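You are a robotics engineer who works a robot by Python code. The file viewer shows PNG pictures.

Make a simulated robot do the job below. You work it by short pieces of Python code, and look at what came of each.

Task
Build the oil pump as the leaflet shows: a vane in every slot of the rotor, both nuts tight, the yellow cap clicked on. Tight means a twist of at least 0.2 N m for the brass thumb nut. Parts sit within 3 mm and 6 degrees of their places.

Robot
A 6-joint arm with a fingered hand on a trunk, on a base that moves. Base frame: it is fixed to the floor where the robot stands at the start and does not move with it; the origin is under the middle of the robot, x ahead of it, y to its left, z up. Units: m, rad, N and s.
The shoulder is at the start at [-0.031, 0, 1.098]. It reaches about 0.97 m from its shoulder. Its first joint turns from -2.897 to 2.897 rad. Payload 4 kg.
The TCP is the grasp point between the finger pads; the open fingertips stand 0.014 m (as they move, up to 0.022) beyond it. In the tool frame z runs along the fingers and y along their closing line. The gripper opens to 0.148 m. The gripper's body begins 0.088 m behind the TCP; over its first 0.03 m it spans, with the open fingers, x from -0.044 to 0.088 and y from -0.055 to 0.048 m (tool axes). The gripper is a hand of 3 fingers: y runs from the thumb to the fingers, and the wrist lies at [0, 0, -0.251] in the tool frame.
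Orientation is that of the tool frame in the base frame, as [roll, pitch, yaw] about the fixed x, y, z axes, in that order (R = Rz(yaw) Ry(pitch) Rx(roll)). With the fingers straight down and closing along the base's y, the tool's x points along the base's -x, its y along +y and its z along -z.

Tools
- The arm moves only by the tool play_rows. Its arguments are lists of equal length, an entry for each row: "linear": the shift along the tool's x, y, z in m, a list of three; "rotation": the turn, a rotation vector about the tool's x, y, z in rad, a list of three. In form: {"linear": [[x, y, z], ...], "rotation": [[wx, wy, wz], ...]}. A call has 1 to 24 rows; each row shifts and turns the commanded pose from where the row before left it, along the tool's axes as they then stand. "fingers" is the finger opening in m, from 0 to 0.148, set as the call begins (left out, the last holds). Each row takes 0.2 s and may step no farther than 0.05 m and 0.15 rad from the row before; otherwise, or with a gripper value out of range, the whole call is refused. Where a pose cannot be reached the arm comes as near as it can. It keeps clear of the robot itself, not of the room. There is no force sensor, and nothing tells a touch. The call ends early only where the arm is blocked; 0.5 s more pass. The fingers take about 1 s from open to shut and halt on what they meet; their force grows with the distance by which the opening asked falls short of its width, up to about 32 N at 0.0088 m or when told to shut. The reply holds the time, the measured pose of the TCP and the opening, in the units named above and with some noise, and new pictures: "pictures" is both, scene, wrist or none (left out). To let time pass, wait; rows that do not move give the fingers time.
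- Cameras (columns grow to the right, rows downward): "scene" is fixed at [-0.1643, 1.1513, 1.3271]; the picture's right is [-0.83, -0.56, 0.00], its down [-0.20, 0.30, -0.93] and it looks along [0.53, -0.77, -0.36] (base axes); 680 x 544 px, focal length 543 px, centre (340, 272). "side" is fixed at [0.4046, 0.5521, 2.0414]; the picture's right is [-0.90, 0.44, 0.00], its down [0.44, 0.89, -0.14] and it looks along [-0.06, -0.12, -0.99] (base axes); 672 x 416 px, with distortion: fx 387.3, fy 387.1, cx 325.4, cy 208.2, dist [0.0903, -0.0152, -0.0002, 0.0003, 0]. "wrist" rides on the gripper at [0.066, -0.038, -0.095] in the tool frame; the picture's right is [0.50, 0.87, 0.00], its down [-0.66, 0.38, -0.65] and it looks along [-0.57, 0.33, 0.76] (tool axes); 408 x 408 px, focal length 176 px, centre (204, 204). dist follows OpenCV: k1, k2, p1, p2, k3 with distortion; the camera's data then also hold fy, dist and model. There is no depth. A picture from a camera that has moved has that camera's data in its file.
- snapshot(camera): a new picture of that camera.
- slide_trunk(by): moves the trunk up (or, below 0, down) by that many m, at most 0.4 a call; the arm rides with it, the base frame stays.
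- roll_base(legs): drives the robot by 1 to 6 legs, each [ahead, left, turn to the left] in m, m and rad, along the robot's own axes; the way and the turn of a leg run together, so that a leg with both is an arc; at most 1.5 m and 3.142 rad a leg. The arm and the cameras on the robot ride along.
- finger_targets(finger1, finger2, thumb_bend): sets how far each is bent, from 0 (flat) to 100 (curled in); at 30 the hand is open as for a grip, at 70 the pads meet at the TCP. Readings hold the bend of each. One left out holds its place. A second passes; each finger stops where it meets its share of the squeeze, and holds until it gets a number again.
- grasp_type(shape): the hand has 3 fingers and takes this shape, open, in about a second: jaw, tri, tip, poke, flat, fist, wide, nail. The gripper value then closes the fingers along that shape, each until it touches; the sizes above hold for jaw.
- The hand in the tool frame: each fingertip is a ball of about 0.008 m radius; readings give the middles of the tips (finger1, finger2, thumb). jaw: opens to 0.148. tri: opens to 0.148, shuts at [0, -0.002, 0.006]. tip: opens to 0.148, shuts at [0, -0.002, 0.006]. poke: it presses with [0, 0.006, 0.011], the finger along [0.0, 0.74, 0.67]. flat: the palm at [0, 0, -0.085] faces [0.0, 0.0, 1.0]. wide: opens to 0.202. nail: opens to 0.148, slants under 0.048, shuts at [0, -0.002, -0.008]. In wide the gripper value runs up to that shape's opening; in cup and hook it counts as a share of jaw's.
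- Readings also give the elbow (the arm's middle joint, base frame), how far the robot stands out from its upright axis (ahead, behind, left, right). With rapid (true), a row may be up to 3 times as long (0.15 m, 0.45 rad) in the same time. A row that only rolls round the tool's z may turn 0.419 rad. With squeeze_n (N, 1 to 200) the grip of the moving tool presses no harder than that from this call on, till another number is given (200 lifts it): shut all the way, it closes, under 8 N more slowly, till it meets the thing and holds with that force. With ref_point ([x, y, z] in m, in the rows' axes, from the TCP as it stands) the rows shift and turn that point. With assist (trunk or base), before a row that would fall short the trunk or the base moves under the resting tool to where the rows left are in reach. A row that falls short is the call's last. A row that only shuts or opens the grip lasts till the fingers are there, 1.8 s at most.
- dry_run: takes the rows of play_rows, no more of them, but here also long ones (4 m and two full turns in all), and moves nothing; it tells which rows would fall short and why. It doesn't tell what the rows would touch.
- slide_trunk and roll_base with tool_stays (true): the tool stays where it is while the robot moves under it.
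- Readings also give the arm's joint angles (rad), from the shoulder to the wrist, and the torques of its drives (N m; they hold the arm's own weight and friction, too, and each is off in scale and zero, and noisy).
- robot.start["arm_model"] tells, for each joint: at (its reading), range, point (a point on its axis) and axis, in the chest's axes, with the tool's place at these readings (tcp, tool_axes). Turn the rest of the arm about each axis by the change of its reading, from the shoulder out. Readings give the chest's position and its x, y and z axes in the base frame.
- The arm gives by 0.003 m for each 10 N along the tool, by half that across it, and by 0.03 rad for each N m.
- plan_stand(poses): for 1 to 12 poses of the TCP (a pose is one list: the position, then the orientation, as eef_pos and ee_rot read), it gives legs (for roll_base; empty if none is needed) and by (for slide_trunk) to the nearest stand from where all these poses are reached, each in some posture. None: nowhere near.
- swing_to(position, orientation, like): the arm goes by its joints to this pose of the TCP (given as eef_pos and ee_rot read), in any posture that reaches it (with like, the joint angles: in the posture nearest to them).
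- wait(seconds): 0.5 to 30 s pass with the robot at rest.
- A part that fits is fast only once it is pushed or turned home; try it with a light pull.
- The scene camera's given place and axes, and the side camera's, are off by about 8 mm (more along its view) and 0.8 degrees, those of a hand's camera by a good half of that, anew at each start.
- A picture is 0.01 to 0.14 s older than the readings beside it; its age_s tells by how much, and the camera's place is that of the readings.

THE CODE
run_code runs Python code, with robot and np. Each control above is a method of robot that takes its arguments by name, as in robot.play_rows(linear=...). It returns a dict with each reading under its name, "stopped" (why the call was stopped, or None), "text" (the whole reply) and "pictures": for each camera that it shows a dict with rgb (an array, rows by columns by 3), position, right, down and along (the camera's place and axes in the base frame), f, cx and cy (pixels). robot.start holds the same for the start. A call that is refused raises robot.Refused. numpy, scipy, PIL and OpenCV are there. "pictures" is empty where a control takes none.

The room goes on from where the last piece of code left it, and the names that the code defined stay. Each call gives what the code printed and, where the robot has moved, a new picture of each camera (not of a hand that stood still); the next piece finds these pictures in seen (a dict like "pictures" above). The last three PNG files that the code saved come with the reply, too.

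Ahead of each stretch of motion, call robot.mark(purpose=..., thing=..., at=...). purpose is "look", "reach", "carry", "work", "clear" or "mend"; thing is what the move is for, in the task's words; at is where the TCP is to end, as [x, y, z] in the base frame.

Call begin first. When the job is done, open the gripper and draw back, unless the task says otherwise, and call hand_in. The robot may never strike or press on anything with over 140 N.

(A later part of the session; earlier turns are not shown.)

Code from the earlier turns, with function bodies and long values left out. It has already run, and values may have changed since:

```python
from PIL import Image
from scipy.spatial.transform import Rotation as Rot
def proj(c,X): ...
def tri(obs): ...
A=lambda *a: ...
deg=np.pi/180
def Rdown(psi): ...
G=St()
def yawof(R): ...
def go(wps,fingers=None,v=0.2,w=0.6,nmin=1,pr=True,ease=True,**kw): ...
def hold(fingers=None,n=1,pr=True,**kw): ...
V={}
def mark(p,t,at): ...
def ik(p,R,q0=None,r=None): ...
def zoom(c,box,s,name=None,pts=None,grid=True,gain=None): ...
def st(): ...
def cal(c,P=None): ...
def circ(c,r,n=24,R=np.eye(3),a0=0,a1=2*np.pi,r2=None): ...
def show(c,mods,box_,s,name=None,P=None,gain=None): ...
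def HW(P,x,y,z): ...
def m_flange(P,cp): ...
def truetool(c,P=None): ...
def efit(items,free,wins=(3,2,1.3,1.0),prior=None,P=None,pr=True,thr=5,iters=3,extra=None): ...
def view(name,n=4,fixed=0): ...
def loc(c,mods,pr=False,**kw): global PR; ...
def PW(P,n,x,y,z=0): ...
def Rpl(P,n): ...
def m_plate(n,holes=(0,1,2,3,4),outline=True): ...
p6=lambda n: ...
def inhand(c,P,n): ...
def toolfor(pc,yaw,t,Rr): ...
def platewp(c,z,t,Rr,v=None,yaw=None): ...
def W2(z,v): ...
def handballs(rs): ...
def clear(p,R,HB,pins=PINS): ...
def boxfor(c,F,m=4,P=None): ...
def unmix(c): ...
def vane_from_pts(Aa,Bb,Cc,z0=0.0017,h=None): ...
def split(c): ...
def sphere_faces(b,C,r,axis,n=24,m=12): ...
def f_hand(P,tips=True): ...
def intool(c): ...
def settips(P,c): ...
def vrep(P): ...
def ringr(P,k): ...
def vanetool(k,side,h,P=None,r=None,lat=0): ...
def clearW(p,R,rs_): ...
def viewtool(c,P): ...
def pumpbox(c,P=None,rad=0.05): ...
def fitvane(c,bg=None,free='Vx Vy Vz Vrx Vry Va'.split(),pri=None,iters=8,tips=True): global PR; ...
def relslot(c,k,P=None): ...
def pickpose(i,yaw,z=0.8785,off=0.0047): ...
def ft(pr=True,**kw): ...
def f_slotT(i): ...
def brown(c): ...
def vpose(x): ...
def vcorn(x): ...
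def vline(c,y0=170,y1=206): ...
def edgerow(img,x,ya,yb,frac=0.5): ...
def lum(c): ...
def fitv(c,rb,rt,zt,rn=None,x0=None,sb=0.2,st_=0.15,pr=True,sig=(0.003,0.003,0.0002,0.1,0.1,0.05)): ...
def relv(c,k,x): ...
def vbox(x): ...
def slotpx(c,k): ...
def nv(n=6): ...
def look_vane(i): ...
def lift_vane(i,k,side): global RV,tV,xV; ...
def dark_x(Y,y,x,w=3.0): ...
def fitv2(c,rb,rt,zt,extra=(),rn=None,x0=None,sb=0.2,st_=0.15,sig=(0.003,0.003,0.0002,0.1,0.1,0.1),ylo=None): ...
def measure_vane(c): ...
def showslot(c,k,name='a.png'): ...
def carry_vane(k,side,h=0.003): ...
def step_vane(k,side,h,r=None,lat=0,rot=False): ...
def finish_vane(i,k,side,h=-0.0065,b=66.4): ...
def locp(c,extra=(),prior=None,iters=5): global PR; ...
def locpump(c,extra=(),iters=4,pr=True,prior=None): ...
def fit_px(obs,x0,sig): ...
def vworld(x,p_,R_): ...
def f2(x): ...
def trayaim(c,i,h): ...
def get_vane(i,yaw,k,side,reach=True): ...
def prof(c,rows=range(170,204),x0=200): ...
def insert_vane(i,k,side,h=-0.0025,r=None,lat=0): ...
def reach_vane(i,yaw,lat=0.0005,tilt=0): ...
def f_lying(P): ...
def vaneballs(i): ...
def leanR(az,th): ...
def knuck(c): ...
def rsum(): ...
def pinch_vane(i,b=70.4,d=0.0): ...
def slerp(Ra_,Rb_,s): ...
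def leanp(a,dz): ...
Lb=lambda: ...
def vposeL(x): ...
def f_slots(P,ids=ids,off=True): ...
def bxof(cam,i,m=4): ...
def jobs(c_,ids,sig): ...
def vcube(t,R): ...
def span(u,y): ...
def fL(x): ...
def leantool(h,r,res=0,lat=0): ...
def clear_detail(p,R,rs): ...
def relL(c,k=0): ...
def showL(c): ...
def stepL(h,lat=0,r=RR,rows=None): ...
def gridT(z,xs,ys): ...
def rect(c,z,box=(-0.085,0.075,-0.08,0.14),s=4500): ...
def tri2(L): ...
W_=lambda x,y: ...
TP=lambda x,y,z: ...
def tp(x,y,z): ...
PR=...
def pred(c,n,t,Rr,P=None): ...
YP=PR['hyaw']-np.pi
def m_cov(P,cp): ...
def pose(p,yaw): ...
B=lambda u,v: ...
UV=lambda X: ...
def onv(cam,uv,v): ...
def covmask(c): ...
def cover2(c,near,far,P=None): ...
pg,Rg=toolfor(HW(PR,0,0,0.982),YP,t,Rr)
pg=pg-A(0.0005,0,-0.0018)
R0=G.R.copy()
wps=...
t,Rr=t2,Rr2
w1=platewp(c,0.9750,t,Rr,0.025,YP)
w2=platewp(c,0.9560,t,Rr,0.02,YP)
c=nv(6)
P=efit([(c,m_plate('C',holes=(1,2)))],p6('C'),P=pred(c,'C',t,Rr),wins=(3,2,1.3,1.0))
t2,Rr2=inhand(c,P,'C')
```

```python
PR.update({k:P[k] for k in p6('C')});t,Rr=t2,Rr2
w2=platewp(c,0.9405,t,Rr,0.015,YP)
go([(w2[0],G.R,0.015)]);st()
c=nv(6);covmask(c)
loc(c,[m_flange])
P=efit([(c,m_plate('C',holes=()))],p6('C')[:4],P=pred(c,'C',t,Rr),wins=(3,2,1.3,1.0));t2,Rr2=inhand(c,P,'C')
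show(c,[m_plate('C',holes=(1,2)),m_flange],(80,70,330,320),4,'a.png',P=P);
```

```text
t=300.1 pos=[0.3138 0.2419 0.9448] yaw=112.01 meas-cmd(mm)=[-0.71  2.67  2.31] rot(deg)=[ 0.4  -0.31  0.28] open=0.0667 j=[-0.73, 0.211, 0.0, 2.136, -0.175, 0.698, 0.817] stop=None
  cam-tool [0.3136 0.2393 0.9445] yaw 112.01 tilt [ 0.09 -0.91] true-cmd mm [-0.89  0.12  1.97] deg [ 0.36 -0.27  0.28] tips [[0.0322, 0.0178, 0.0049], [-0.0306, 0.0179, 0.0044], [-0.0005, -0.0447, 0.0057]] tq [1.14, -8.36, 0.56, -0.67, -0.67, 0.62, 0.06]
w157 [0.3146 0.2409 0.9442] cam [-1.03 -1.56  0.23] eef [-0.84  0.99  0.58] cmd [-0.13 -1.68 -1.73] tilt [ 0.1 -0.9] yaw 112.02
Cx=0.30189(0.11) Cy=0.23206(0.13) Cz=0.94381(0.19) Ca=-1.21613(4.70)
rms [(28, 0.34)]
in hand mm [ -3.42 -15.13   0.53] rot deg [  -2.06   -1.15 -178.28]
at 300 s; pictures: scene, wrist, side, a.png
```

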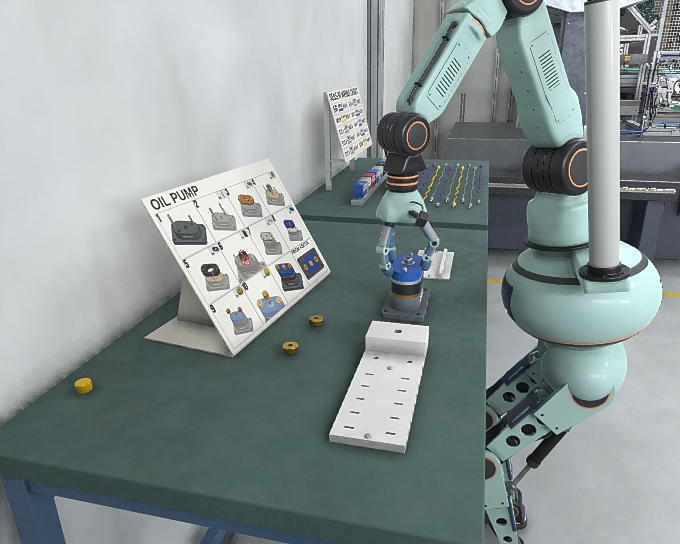

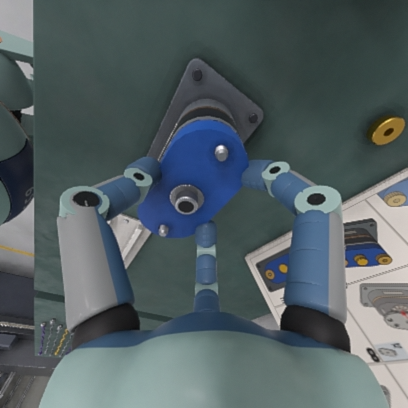

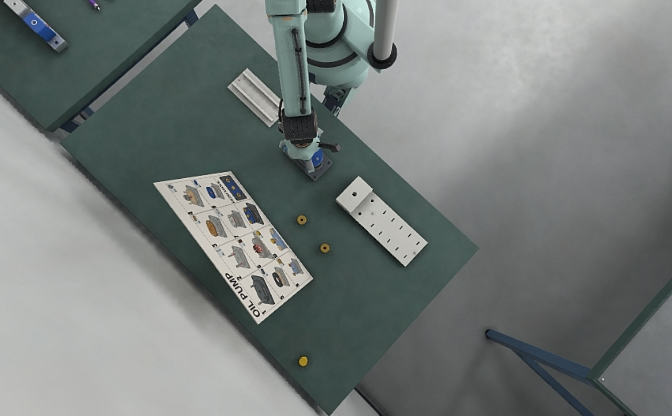

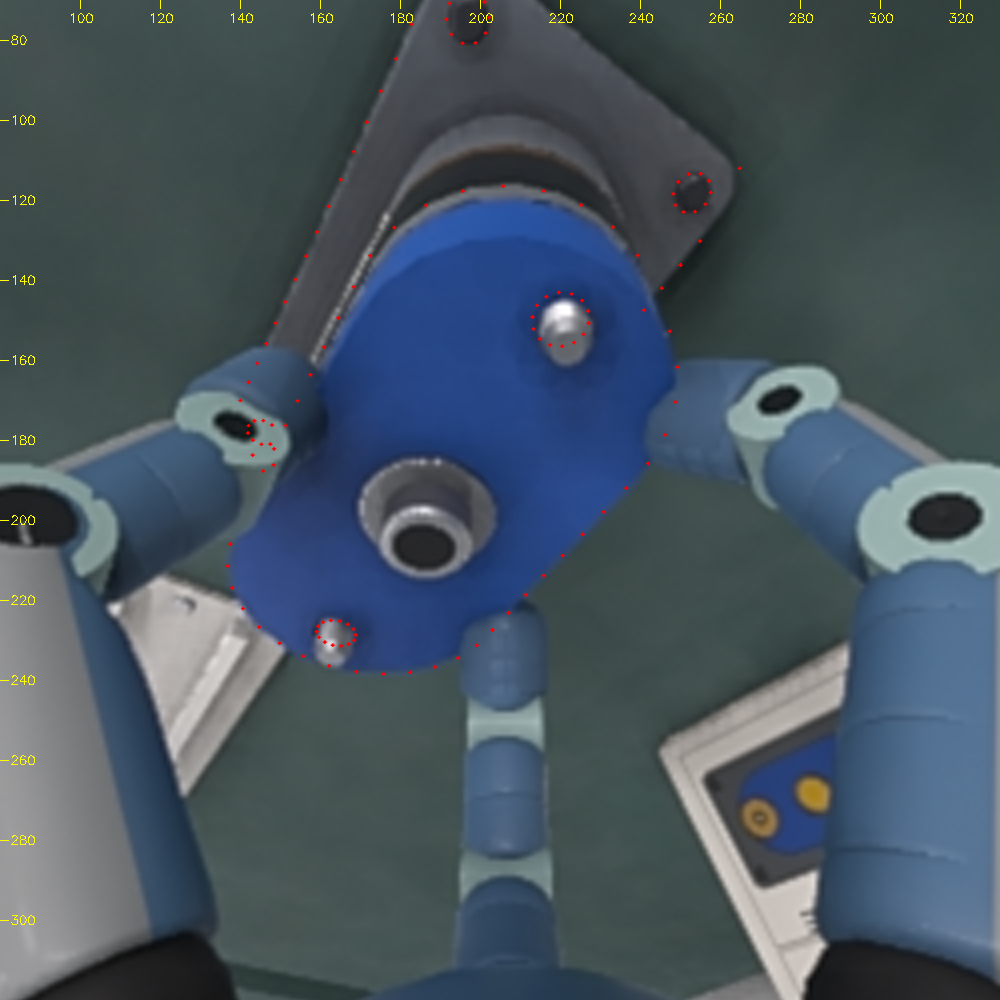

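```python
mark('clear','cover',G.p+A(0,0,0.05))
go([(G.p+A(0,0,0.002),None)],fingers=0.104,nmin=3);st()
c=nv(8);covmask(c)
loc(c,[m_flange])
def bluec(c):
    o=dict(c);b=np.clip((c['f32'][...,2]-c['f32'][...,0])*2,0,255);o['f32']=np.repeat(b[...,None],3,2);return o
cb=bluec(c)
P=dict(PR);P.update(Cx=PR['hx'],Cy=PR['hy'],Cz=0.942,Ca=YP,Crx=0.,Cry=0.)
P=efit([(cb,m_plate('C',holes=()))],p6('C')+['Ct'],P=P,wins=(2,1.3,1.0),prior={'Cx':(PR['hx'],0.0004),'Cy':(PR['hy'],0.0004)})
show(c,[m_cov,m_flange],(120,90,280,250),6,'a.png',P=P);
s=view('w%d'%(G.n+1),n=2,fixed=12);G.n+=1;zoom(s['S'],(375,235,440,325),11,'b.png');
```

```text
t=301.6 pos=[0.3148 0.2397 0.9445] yaw=112.01 meas-cmd(mm)=[0.29 0.47 0.01] rot(deg)=[ 0.13 -0.11  0.27] open=0.1039 j=[-0.728, 0.211, 0.0, 2.138, -0.171, 0.702, 0.813] stop=None
  cam-tool [0.3138 0.2388 0.9448] yaw 112.03 tilt [-0.04 -1.08] true-cmd mm [-0.7  -0.44  0.27] deg [ 0.19 -0.14  0.29] tips [[0.0515, 0.0304, 0.0064], [-0.0514, 0.0299, 0.0054], [0.0003, -0.0605, 0.0061]] tq [-1.45, -11.64, 0.59, -4.3, -0.1, -0.16, -0.2]
w158 [0.3151 0.2393 0.9445] cam [-1.3  -0.47  0.29] eef [-0.31  0.45  0.03] cmd [-0.61 -0.03  0.02] tilt [-0.03 -1.08] yaw 112.04
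Cx=0.30322(0.22) Cy=0.23054(0.15) Cz=0.94270(0.21) Ca=-1.23199(3.39) Crx=0.00499(5.35) Cry=-0.01543(11.20) Ct=0.01621(0.88)
rms [(43, 0.19)]
at 302 s; pictures: scene, wrist, side, a.png, b.png
```

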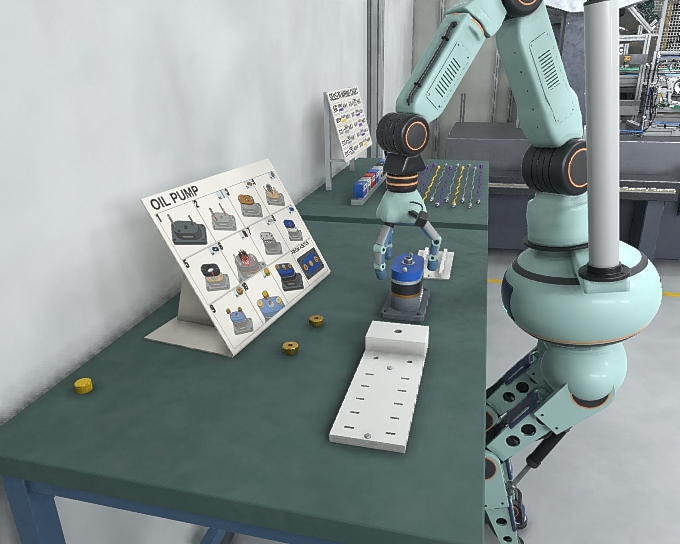

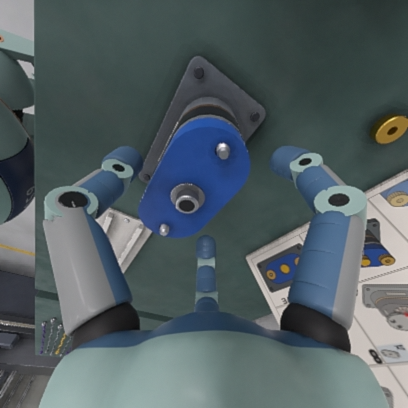

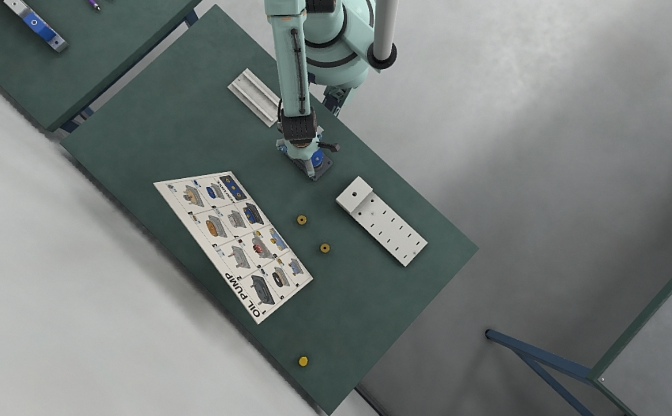

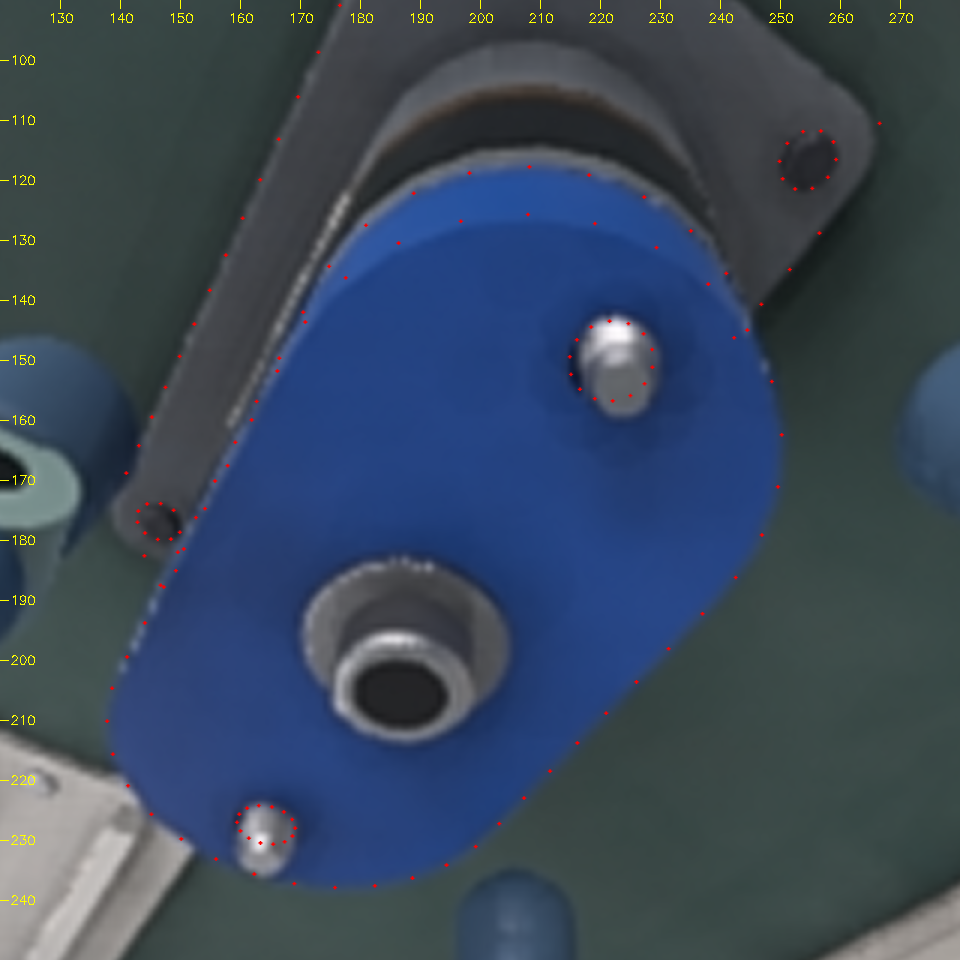

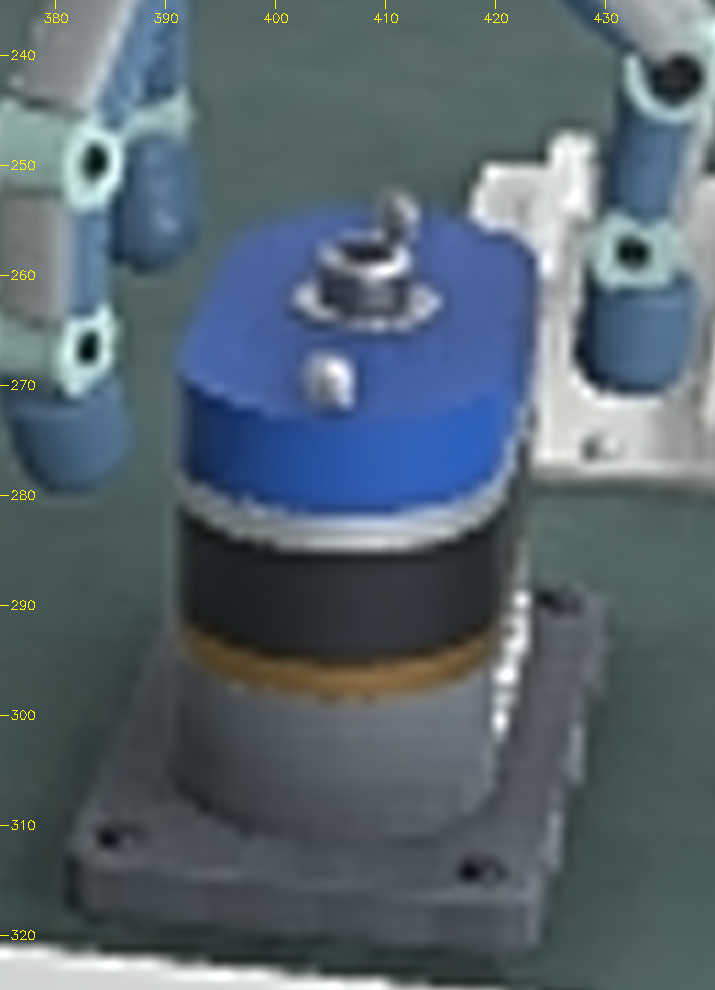

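```python
PR.update(Cx=PR['hx'],Cy=PR['hy'],Cz=0.942,Ca=YP,Crx=0.,Cry=0.,Ct=0.018)
N0=[A(0.408,0.403,0.86),A(0.383,0.512,0.86)]
sel=[]
for k,X in enumerate(N0):
    L=[]
    for n,cc in V.items():
        if n[0]=='w' and 'f32' in cc:
            cam=cal(cc);u=proj(cam,X)[0];d=np.linalg.norm(cam['position']-X)
            if 18<u[0]<390 and 18<u[1]<390 and (X-cam['position'])@cam['along']>0:
                i,j=int(u[1]),int(u[0]);pa=cc['f32'][i-18:i+19,j-18:j+19];bl=((pa[...,0]>pa[...,2]*1.8)&(pa[...,1]>pa[...,2]*1.4)).sum()
                L.append((bl,n,u.round(0),cam['position'].round(2)))
    L.sort(key=lambda l:-l[0]);print([(l[1],int(l[0]),l[3].tolist()) for l in L[:14]]);sel.append(L)
ims=[]
for L in sel:
    pick=[];
    for l in L:
        if all(np.linalg.norm(l[3]-m[3])>0.035 for m in pick): pick.append(l)
    print([(l[1],l[2]) for l in pick[:4]])
    ims.append(np.hstack([zoom(V[l[1]],(l[2][0]-25,l[2][1]-25,l[2][0]+25,l[2][1]+25),6) for l in pick[:4]]))
Image.fromarray(np.vstack(ims)).save('a.png')
zoom(s['S'],(270,300,340,365),13,'b.png');zoom(s['S'],(210,270,300,345),11,'c.png');
```

```text
[('w159', 802, [0.24, 0.29, 1.05]), ('w158', 789, [0.24, 0.29, 1.05]), ('w157', 762, [0.24, 0.3, 1.05]), ('w128', 715, [0.24, 0.26, 1.04]), ('w156', 708, [0.24, 0.29, 1.06]), ('w149', 707, [0.24, 0.29, 1.03]), ('w150', 705, [0.24, 0.29, 1.03]), ('w148', 690, [0.24, 0.29, 1.03]), ('w127', 685, [0.24, 0.26, 1.04]), ('w126', 668, [0.24, 0.26, 1.05]), ('w125', 649, [0.24, 0.26, 1.05]), ('w83', 586, [0.36, 0.19, 1.04]), ('w147', 583, [0.24, 0.29, 1.06]), ('w155', 571, [0.25, 0.29, 1.09])]
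[('w83', 309, [0.36, 0.19, 1.04]), ('w82', 306, [0.36, 0.19, 1.04]), ('w121', 302, [0.23, 0.22, 1.04]), ('w120', 298, [0.23, 0.22, 1.04]), ('w122', 296, [0.1, 0.61, 0.98]), ('w81', 294, [0.36, 0.19, 1.05]), ('w119', 291, [0.23, 0.22, 1.05]), ('w123', 289, [0.1, 0.61, 0.98]), ('w118', 283, [0.23, 0.22, 1.05]), ('w112', 187, [0.11, 0.58, 0.98]), ('w124', 154, [0.08, 0.59, 1.01]), ('w116', 144, [0.05, 0.6, 0.98]), ('w133', 136, [0.07, 0.58, 1.02]), ('w111', 102, [0.11, 0.58, 0.98])]
[('w159', array([389., 130.])), ('w83', array([ 29., 164.])), ('w155', array([363., 116.])), ('w138', array([ 72., 287.]))]
[('w83', array([ 22., 220.])), ('w121', array([388., 195.])), ('w122', array([ 66., 273.])), ('w124', array([ 94., 266.]))]
at 302 s; pictures: a.png, b.png, c.png
```

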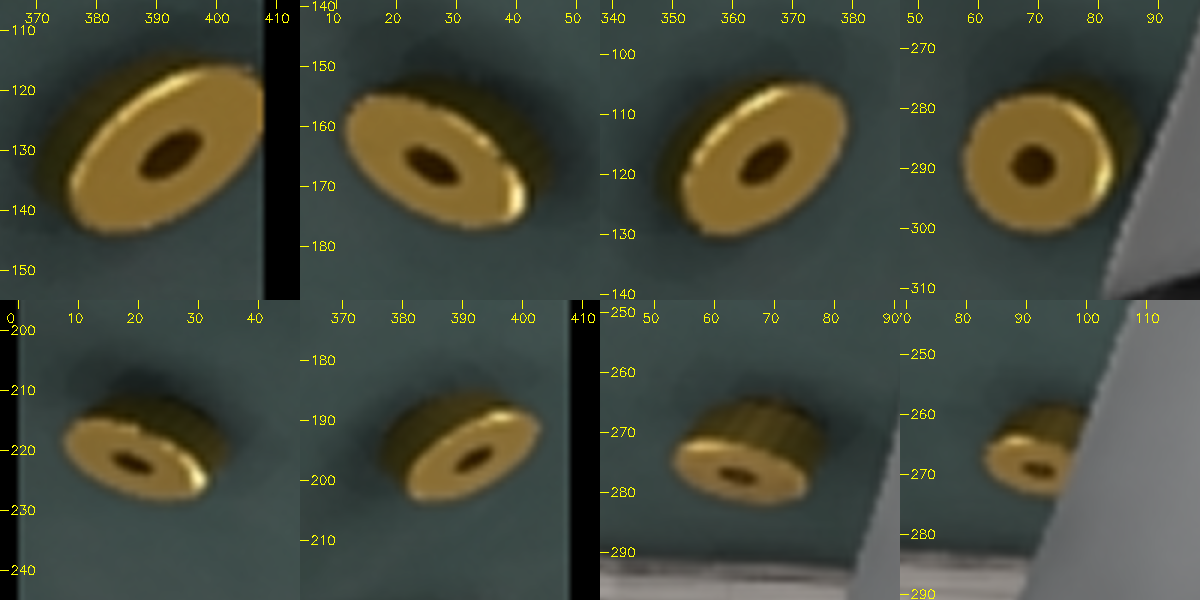

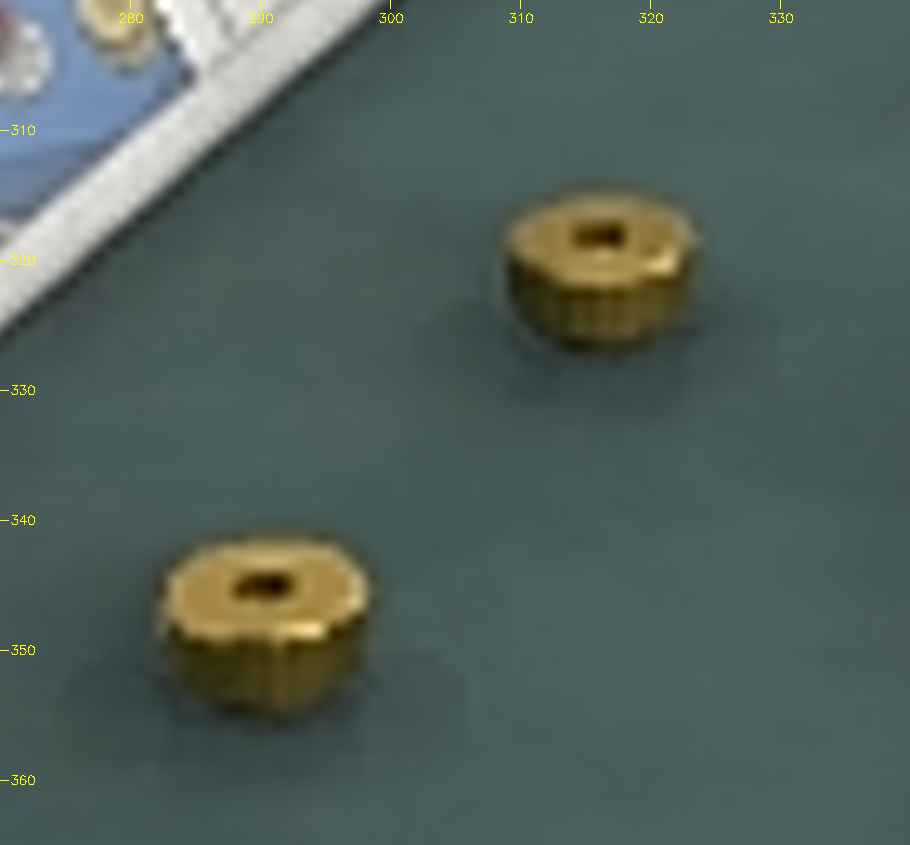

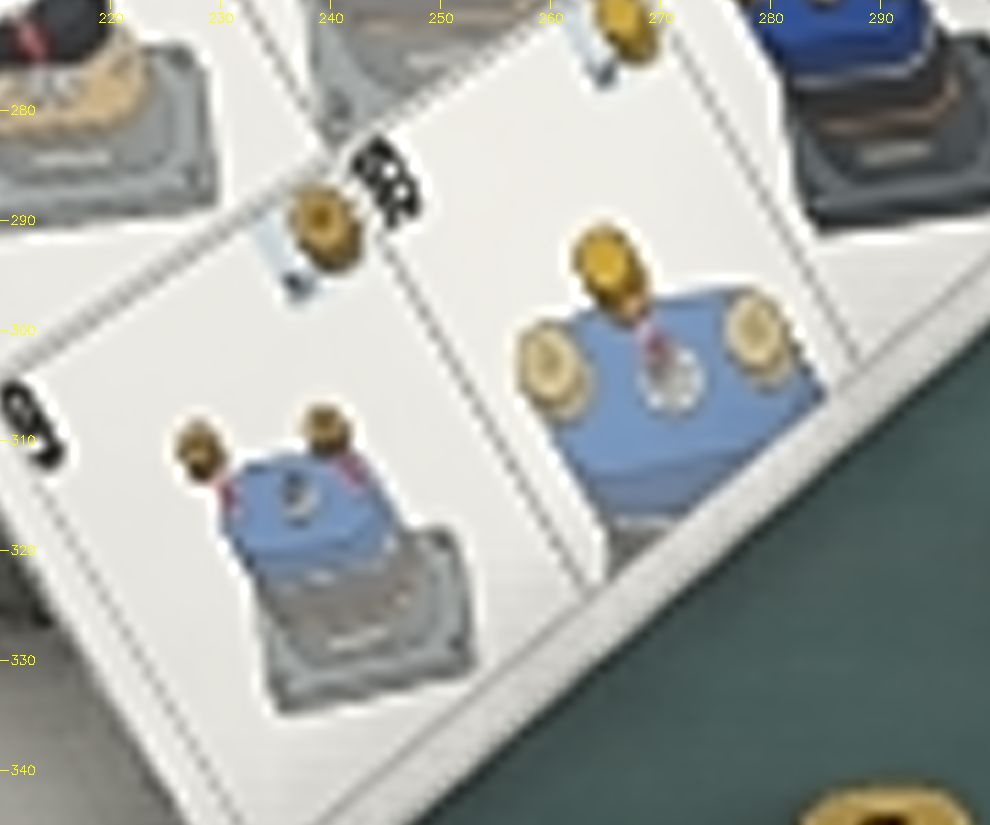

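```python
Sx=cal(s['S'])
X1,e=tri([(cal(V['w159']),(392.3,130.7)),(cal(V['w83']),(26,166.7)),(cal(V['w155']),(365.3,118.2)),(cal(V['w138']),(69.3,289.5)),(Sx,(316,318.2))]);print(X1,e)
X2,e=tri([(cal(V['w83']),(19,222.2)),(cal(V['w121']),(392,196.3)),(cal(V['w122']),(64,277.3)),(cal(V['w124']),(92.3,269.3)),(Sx,(290.2,345))]);print(X2,e)
for n,X in (('M',X1),('N',X2)): PR.update({n+'x':X[0],n+'y':X[1],n+'z':X[2],n+'a':0.,n+'rx':0.,n+'ry':0.})
PR.update(nR=0.013,nr=0.004,nh=0.009,nH=0.0145,nc=0.009)
def m_nut(n,side=False):
    def m(P,cp):
        R=Rpl(P,n);c_=PW(P,n,0,0);o=[circ(c_,P['nR'],36,R),circ(c_,P['nr'],14,R)]
        o=[x if len(x)==3 else (x[0],x[1],np.ones(len(x[0]),bool)) for x in o]
        if side:
            for dz,r in((P['nh'],P['nR']),(P['nH'],P['nc'])):
                X,T=circ(c_-R[:,2]*dz,r,36,R)[:2];o.append((X,T,((cp-X)*(X-(c_-R[:,2]*dz))).sum(1)>0))
        return o
    return m
ims=[]
for cc,n in ((V['w159'],'M'),(V['w138'],'M'),(s['S'],'M'),(V['w122'],'N'),(V['w121'],'N'),(s['S'],'N')):
    u=proj(cal(cc),PW(PR,n,0,0))[0].round();ims.append(show(cc,[m_nut(n,True)],(u[0]-24,u[1]-24,u[0]+24,u[1]+24),8,gain=(0,170)))
Image.fromarray(np.vstack([np.hstack(ims[:3]),np.hstack(ims[3:])])).save('a.png')
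```

```text
[0.4076 0.4026 0.8651] [array([0.14, 0.63]), array([-0.01, -0.31]), array([ 0.57, -0.55]), array([-0.38,  0.05]), array([0.37, 0.22])]
[0.3827 0.5122 0.8654] [array([-0.01,  0.22]), array([-0.13,  0.78]), array([ 0.23, -0.47]), array([-0.02,  0.21]), array([0.38, 0.36])]
at 302 s; pictures: a.png
```

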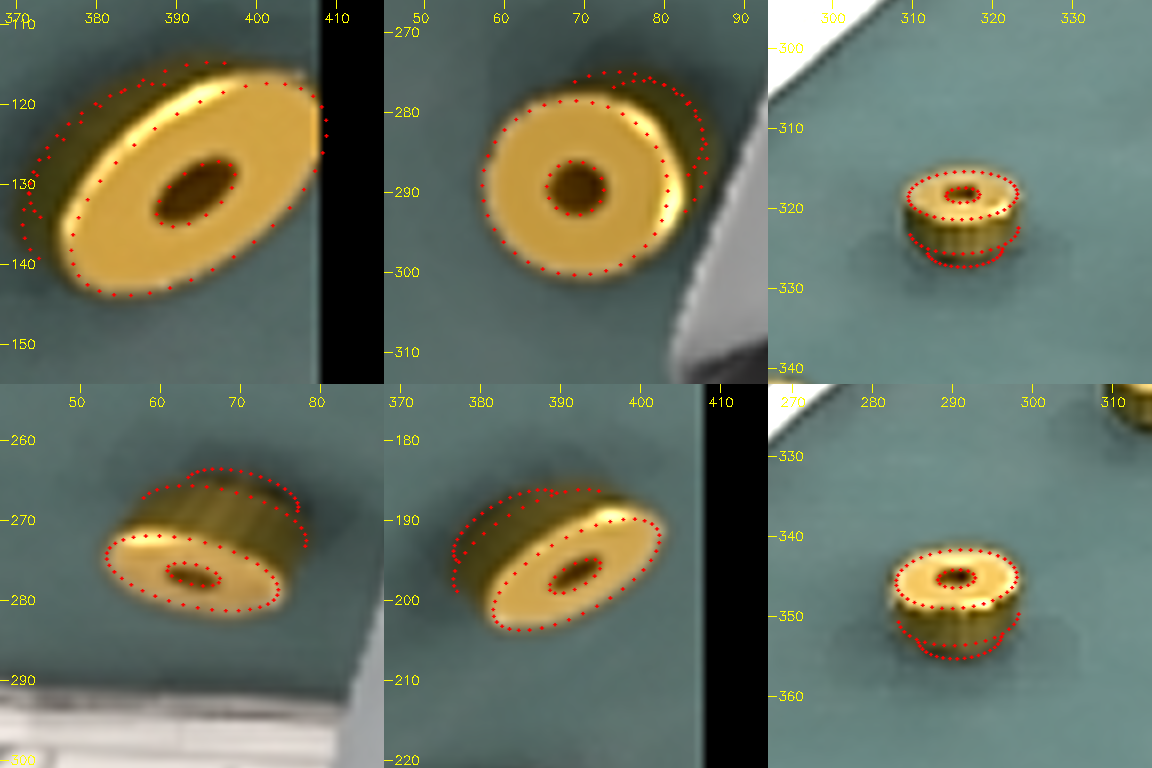

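```python
PR.update(pf=0.0125,pfz=0.001,pt=0.0078,ptz=0.012,pi=0.0055,nR=0.0138,nh=0.010)
def m_nip(P,cp,n='C'):
    R=Rpl(P,n);o=[]
    X,T=circ(PW(P,n,0,0,P['pfz']),P['pf'],36,R);d=cp-PW(P,n,0,0);d[2]=0;d/=np.linalg.norm(d);o.append((X,T,(X-PW(P,n,0,0))@d>-0.006))
    X,T=circ(PW(P,n,0,0,P['ptz']),P['pi'],24,R);o.append((X,T,np.ones(len(X),bool)))
    X,T=circ(PW(P,n,0,0,P['ptz']-0.001),P['pt'],24,R);o.append((X,T,(X-PW(P,n,0,0))@d<0.003))
    return o
c=V['w158']
PR=efit([(c,m_nip)],['pf','pfz','pt','ptz','pi'],wins=(3,2,1.3,1),pr='all')
im1=show(c,[m_nip],(160,172,216,228),9);
u=proj(Sx,HW(PR,0,0,0.948))[0].round();im2=show(s['S'],[m_nip],(u[0]-14,u[1]-14,u[0]+14,u[1]+14),18)
Image.fromarray(np.hstack([im1,im2])).save('a.png')
```

```text
pf=0.01305(0.08) pfz=0.00371(0.18) pt=0.00619(0.11) ptz=0.01296(0.09) pi=0.00567(0.06)
rms [(61, 0.29)]
at 302 s; pictures: a.png
```

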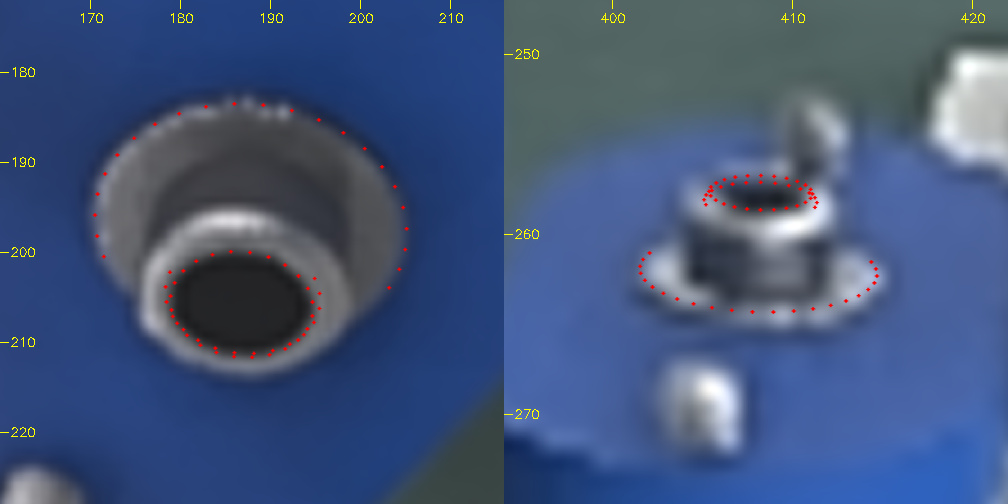

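```python
PR.update(pt=0.0083,pfz=0.003)
SN=HW(PR,PR['sx'],0,0);SF=HW(PR,-PR['sx'],0,0);print(SN,SF)
pins=[(PR['hx'],PR['hy'],0.0085,0.955),(PR['hx'],PR['hy'],0.013,0.9455)]
for r in (0.021,0.023,0.026,0.028,0.031):
    HB=handballs([r]*3)
    print(r,[round(1000*min(clear(SF+A(0,0,z),Rdown(y*deg),HB,pins) for y in range(0,360,5)),1) for z in (0.959,0.961,0.964,0.968,0.972)])
for y in (112,200,260,300,320):
    print(y,ik(X1+A(0,0,0.002),Rdown(y*deg),q0=[-0.7,0.6,0,1.7,-0.15,0.7,0.8-(y-112)*deg])[0].round(2),ik(SF+A(0,0,0.96),Rdown(y*deg),q0=[-0.7,0.2,0,2.1,-0.15,0.7,0.8-(y-112)*deg])[0].round(2),ik(SN+A(0,0,0.96),Rdown(y*deg),q0=[-0.7,0.2,0,2.1,-0.15,0.7,0.8-(y-112)*deg])[0].round(2))
```

```text
[0.2882 0.273  0.    ] [0.3176 0.1894 0.    ]
0.021 [np.float64(-0.7), np.float64(0.8), np.float64(2.9), np.float64(5.7), np.float64(8.6)]
0.023 [np.float64(-1.9), np.float64(-0.6), np.float64(1.6), np.float64(4.4), np.float64(7.2)]
0.026 [np.float64(-3.9), np.float64(-2.6), np.float64(-0.4), np.float64(2.3), np.float64(5.2)]
0.028 [np.float64(-5.3), np.float64(-3.9), np.float64(-1.9), np.float64(0.9), np.float64(4.1)]
0.031 [np.float64(-7.1), np.float64(-6.0), np.float64(-4.1), np.float64(-0.8), np.float64(2.9)]
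112 [-0.71  0.72  0.    1.46 -0.13  0.85  0.75] [-0.65  0.08  0.    2.26 -0.15  0.68  0.71] [-0.82  0.22  0.    2.08 -0.17  0.75  0.9 ]
200 [-0.71  0.72  0.    1.46 -0.13  0.85 -0.79] [-0.65  0.08  0.    2.26 -0.15  0.68 -0.82] [-0.82  0.22  0.    2.08 -0.17  0.75 -0.64]
260 [-0.71  0.72  0.    1.46 -0.13  0.85 -1.84] [-0.65  0.08  0.    2.26 -0.15  0.68 -1.87] [-0.82  0.22  0.    2.08 -0.17  0.75 -1.68]
300 [-0.71  0.72  0.    1.46 -0.13  0.85 -2.53] [-0.65  0.08  0.    2.26 -0.15  0.68 -2.57] [-0.82  0.22  0.    2.08 -0.17  0.75 -2.38]
320 [-0.71  0.72  0.    1.46 -0.13  0.85 -2.88] [-0.65  0.08  0.    2.26 -0.15  0.68 -2.92] [-0.82  0.22  0.    2.08 -0.17  0.75 -2.73]
at 302 s; pictures: none, as the robot has not moved
```

```python
PR.update(nR=0.0138)
pg=A(X1[0],X1[1],0.897)
wps=[(G.p+A(0,0,0.04),Rdown(114*deg),0.12),(A(0.385,0.355,0.975),Rdown(185*deg)),(pg+A(0,0,0.02),Rdown(222*deg)),(pg,Rdown(225*deg),0.08)]
mark('reach','brass thumb nut',A(X1[0],X1[1],0.868))
go(wps,v=0.2,w=0.68);st()
c=nv(8)
PR=efit([(c,m_nut('M'))],['Mx','My'],wins=(4,3,2))
P=efit([(c,m_nut('M'))],['Mx','My','nR','nr'],wins=(2,1.3,1));inhand(c,P,'M')
show(c,[m_nut('M',True)],None,14,'a.png',P=P);
```

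```text
t=305.8 pos=[0.408  0.4026 0.8974] yaw=-134.82 meas-cmd(mm)=[0.39 0.02 0.4 ] rot(deg)=[-0.02 -0.02  0.18] open=0.104 j=[-0.712, 0.674, 0.0, 1.456, -0.127, 0.901, -1.23] stop=None
  cam-tool [0.4062 0.4012 0.8976] yaw -134.90 tilt [-0.2  -0.17] true-cmd mm [-1.38 -1.39  0.62] deg [-0.17  0.2   0.1 ] tips [[0.0515, 0.0304, 0.0064], [-0.0514, 0.0299, 0.0054], [0.0003, -0.0605, 0.0061]] tq [-2.74, -19.3, 0.77, -4.98, -0.23, -0.23, -0.18]
Mx=0.40538(0.06) My=0.40158(0.07)
rms [(50, 0.31)]
Mx=0.40529(0.07) My=0.40147(0.07) nR=0.01361(0.06) nr=0.00400(0.13)
rms [(50, 0.28)]
in hand mm [ 0.32  0.85 32.56] rot deg [   0.32   -0.1  -134.9 ]
at 306 s; pictures: scene, wrist, side, a.png
```

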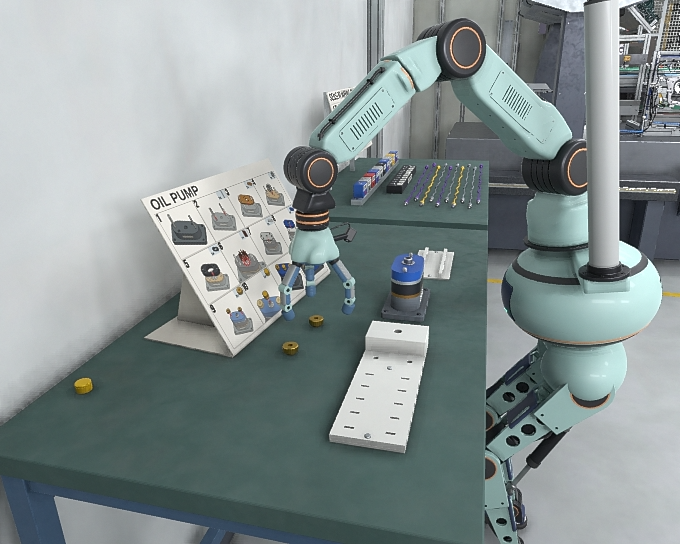

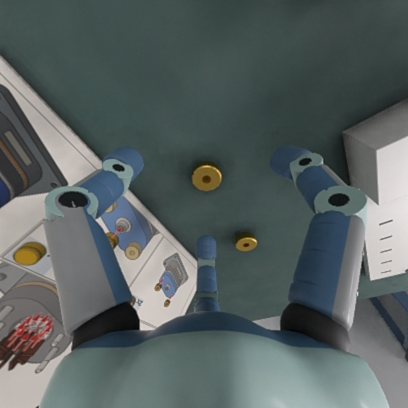

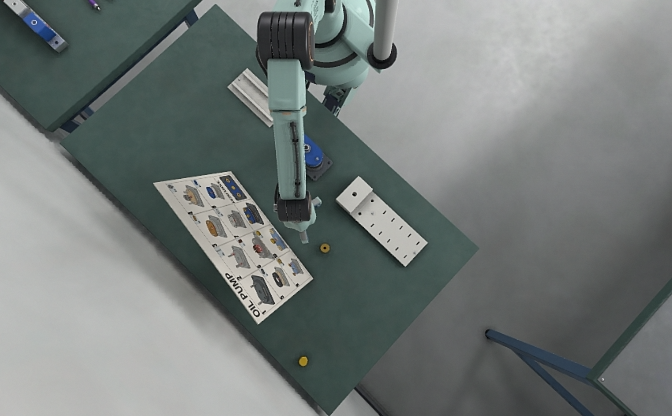

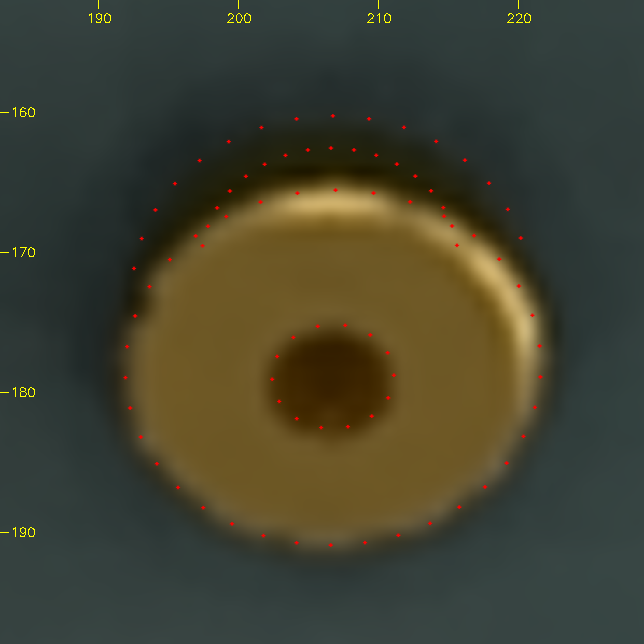

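```python
PR.update(nR=0.0137)
t,_=inhand(c,P,'M')
p=G.p+G.R@(t-A(0,0,0.003))
go([(p,None)],fingers=0.046,v=0.06);st()
hold(fingers=0.0,squeeze_n=12,n=2);st()
c=nv(8)
P=pred(c,'M',A(0,0,0.003),np.diag([1.,-1,-1]));P['Mrx']=P['Mry']=0.
P=efit([(c,m_nut('M'))],['Mx','My'],P=P,wins=(4,3,2));P=efit([(c,m_nut('M'))],['Mx','My','Mz'],P=P,wins=(2,1.3,1),prior={'Mz':(P['Mz'],0.001)});t,Rr=inhand(c,P,'M')
show(c,[m_nut('M')],(155,155,255,255),9,'a.png',P=P);
```

```text
in hand mm [ 0.32  0.85 32.56] rot deg [   0.32   -0.1  -134.9 ]
t=307.0 pos=[0.4079 0.4039 0.8664] yaw=-134.87 meas-cmd(mm)=[ 1.12  0.94 -1.04] rot(deg)=[-0.06  0.1   0.13] open=0.0507 j=[-0.707, 0.723, 0.0, 1.461, -0.133, 0.848, -1.227] stop=None
  cam-tool [0.408  0.4025 0.8676] yaw -134.98 tilt [-0.04 -0.11] true-cmd mm [ 1.23 -0.5   0.2 ] deg [-0.11  0.04  0.02] tips [[0.0268, 0.0162, 0.0062], [-0.0261, 0.0162, 0.006], [0.0001, -0.0344, 0.0065]] tq [-2.54, -19.24, 0.6, -4.9, -0.17, -0.3, -0.14]
t=308.7 pos=[0.4069 0.4027 0.8661] yaw=-134.87 meas-cmd(mm)=[ 0.12 -0.26 -1.34] rot(deg)=[-0.06  0.1   0.13] open=0.0233 j=[-0.707, 0.723, 0.0, 1.461, -0.134, 0.846, -1.227] stop=None
  cam-tool [0.408  0.4026 0.8671] yaw -134.98 tilt [-0.03 -0.12] true-cmd mm [ 1.23 -0.31 -0.31] deg [-0.12  0.03  0.02] tips [[0.0142, 0.0094, 0.0055], [-0.0157, 0.0083, 0.0058], [-0.0006, -0.02, 0.0053]] tq [-2.42, -19.96, 0.65, -5.18, -0.16, -0.25, -0.15]
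Mx=0.40905(0.08) My=0.40367(0.09)
rms [(29, 0.4)]
Mx=0.40889(0.14) My=0.40305(0.47) Mz=0.86489(0.57)
rms [(29, 0.37)]
in hand mm [-0.91 -0.34  2.25] rot deg [-0.06 -0.11  0.  ]
at 309 s; pictures: scene, wrist, side, a.png
```

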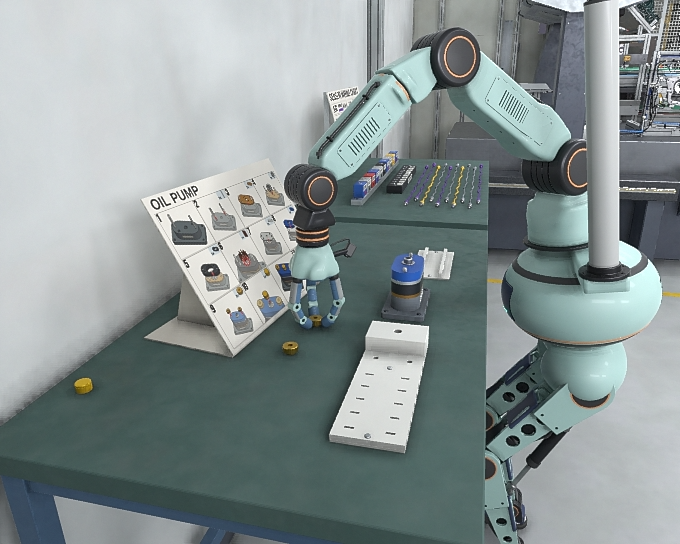

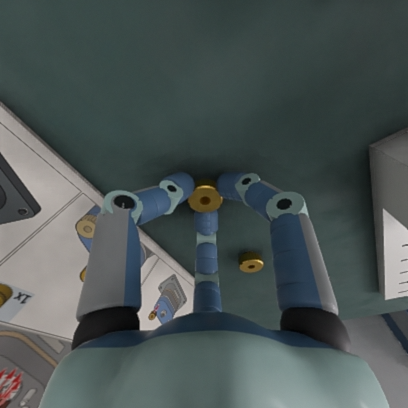

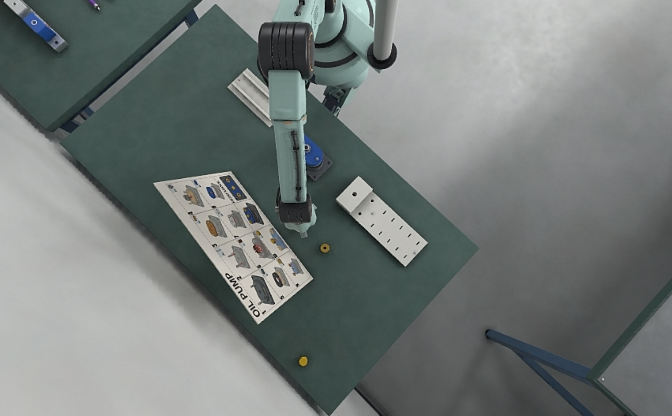

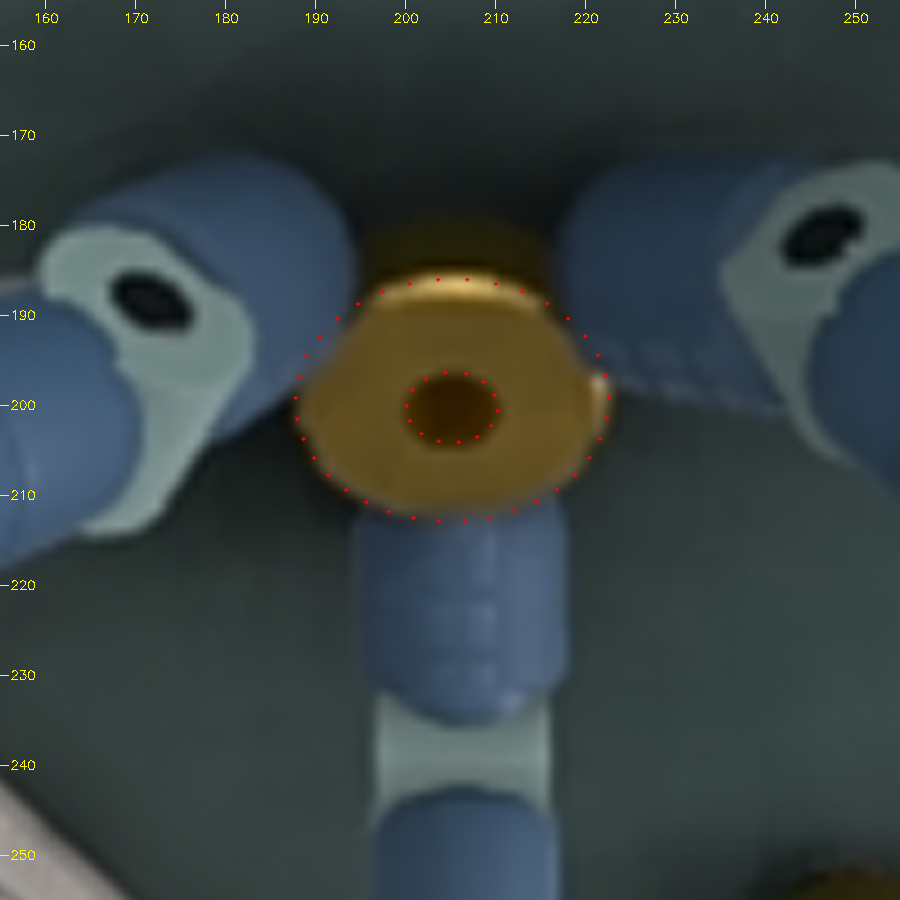

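```python
t=A(-0.0009,-0.0005,0.0023)
Rg=Rdown(316*deg);pg=SF+A(0,0,0.9760)-Rg@t-A(0.0006,0,-0.0008)
wps=[(G.p+A(-0.003,-0.004,0.04),Rdown(230*deg),0.1),(A(0.365,0.27,0.995),Rdown(285*deg)),(pg+A(0.003,0.005,0.01),Rg),(pg,Rg,0.05)]
mark('carry','brass thumb nut',SF+A(0,0,0.965))
go(wps,v=0.18,w=0.68);st()
c=nv(8);covmask(c)
def nutfit(c,n,t,P=None,pr=True):
    P=pred(c,n,t,np.diag([1.,-1,-1]),P)
    P=efit([(c,m_nut(n))],[n+'x',n+'y'],P=P,wins=(3,2),pr=False);P=efit([(c,m_nut(n))],[n+'x',n+'y',n+'z'],P=P,wins=(1.5,1),prior={n+'z':(P[n+'z'],0.0007)},pr=pr)
    p_,R_=truetool(c,P);t=R_.T@(PW(P,n,0,0)-p_);print('nut in hand',(t*1000).round(2));return P,t
m_c0=m_plate('C',holes=())
loc(c,[m_flange,m_c0,m_nip])
P,t=nutfit(c,'M',t);print('nut-stud mm',((PW(P,'M',0,0)-SF)*1000).round(2))
show(c,[m_nut('M'),m_flange,m_c0,m_nip],(100,70,330,300),4.5,'a.png',P=P);
```

```text
t=312.2 pos=[0.3162 0.1875 0.9788] yaw=-44.12 meas-cmd(mm)=[-1.14 -0.88 -0.3 ] rot(deg)=[-0.19 -0.06 -0.12] open=0.0233 j=[-0.651, 0.038, 0.0, 2.248, -0.14, 0.74, -2.852] stop=None
  cam-tool [0.3181 0.1877 0.9803] yaw -44.13 tilt [-0.01 -0.09] true-cmd mm [ 0.81 -0.64  1.19] deg [-0.09  0.01 -0.13] tips [[0.0142, 0.0094, 0.0055], [-0.0157, 0.0083, 0.0058], [-0.0006, -0.02, 0.0053]] tq [-1.12, -8.73, 0.65, -4.97, -0.15, -0.19, -0.12]
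w162 [0.3179 0.1873 0.9799] cam [0.23 0.46 0.35] eef [-1.72  0.22 -1.14] cmd [-0.58  1.1  -0.84] tilt [-0.01 -0.09] yaw -44.13
Mx=0.31724(0.49) My=0.18825(0.14) Mz=0.97805(0.61)
rms [(23, 0.34)]
nut in hand [-1.17 -0.22  1.89]
nut-stud mm [ -0.4   -1.11 978.05]
at 312 s; pictures: scene, wrist, side, a.png
```

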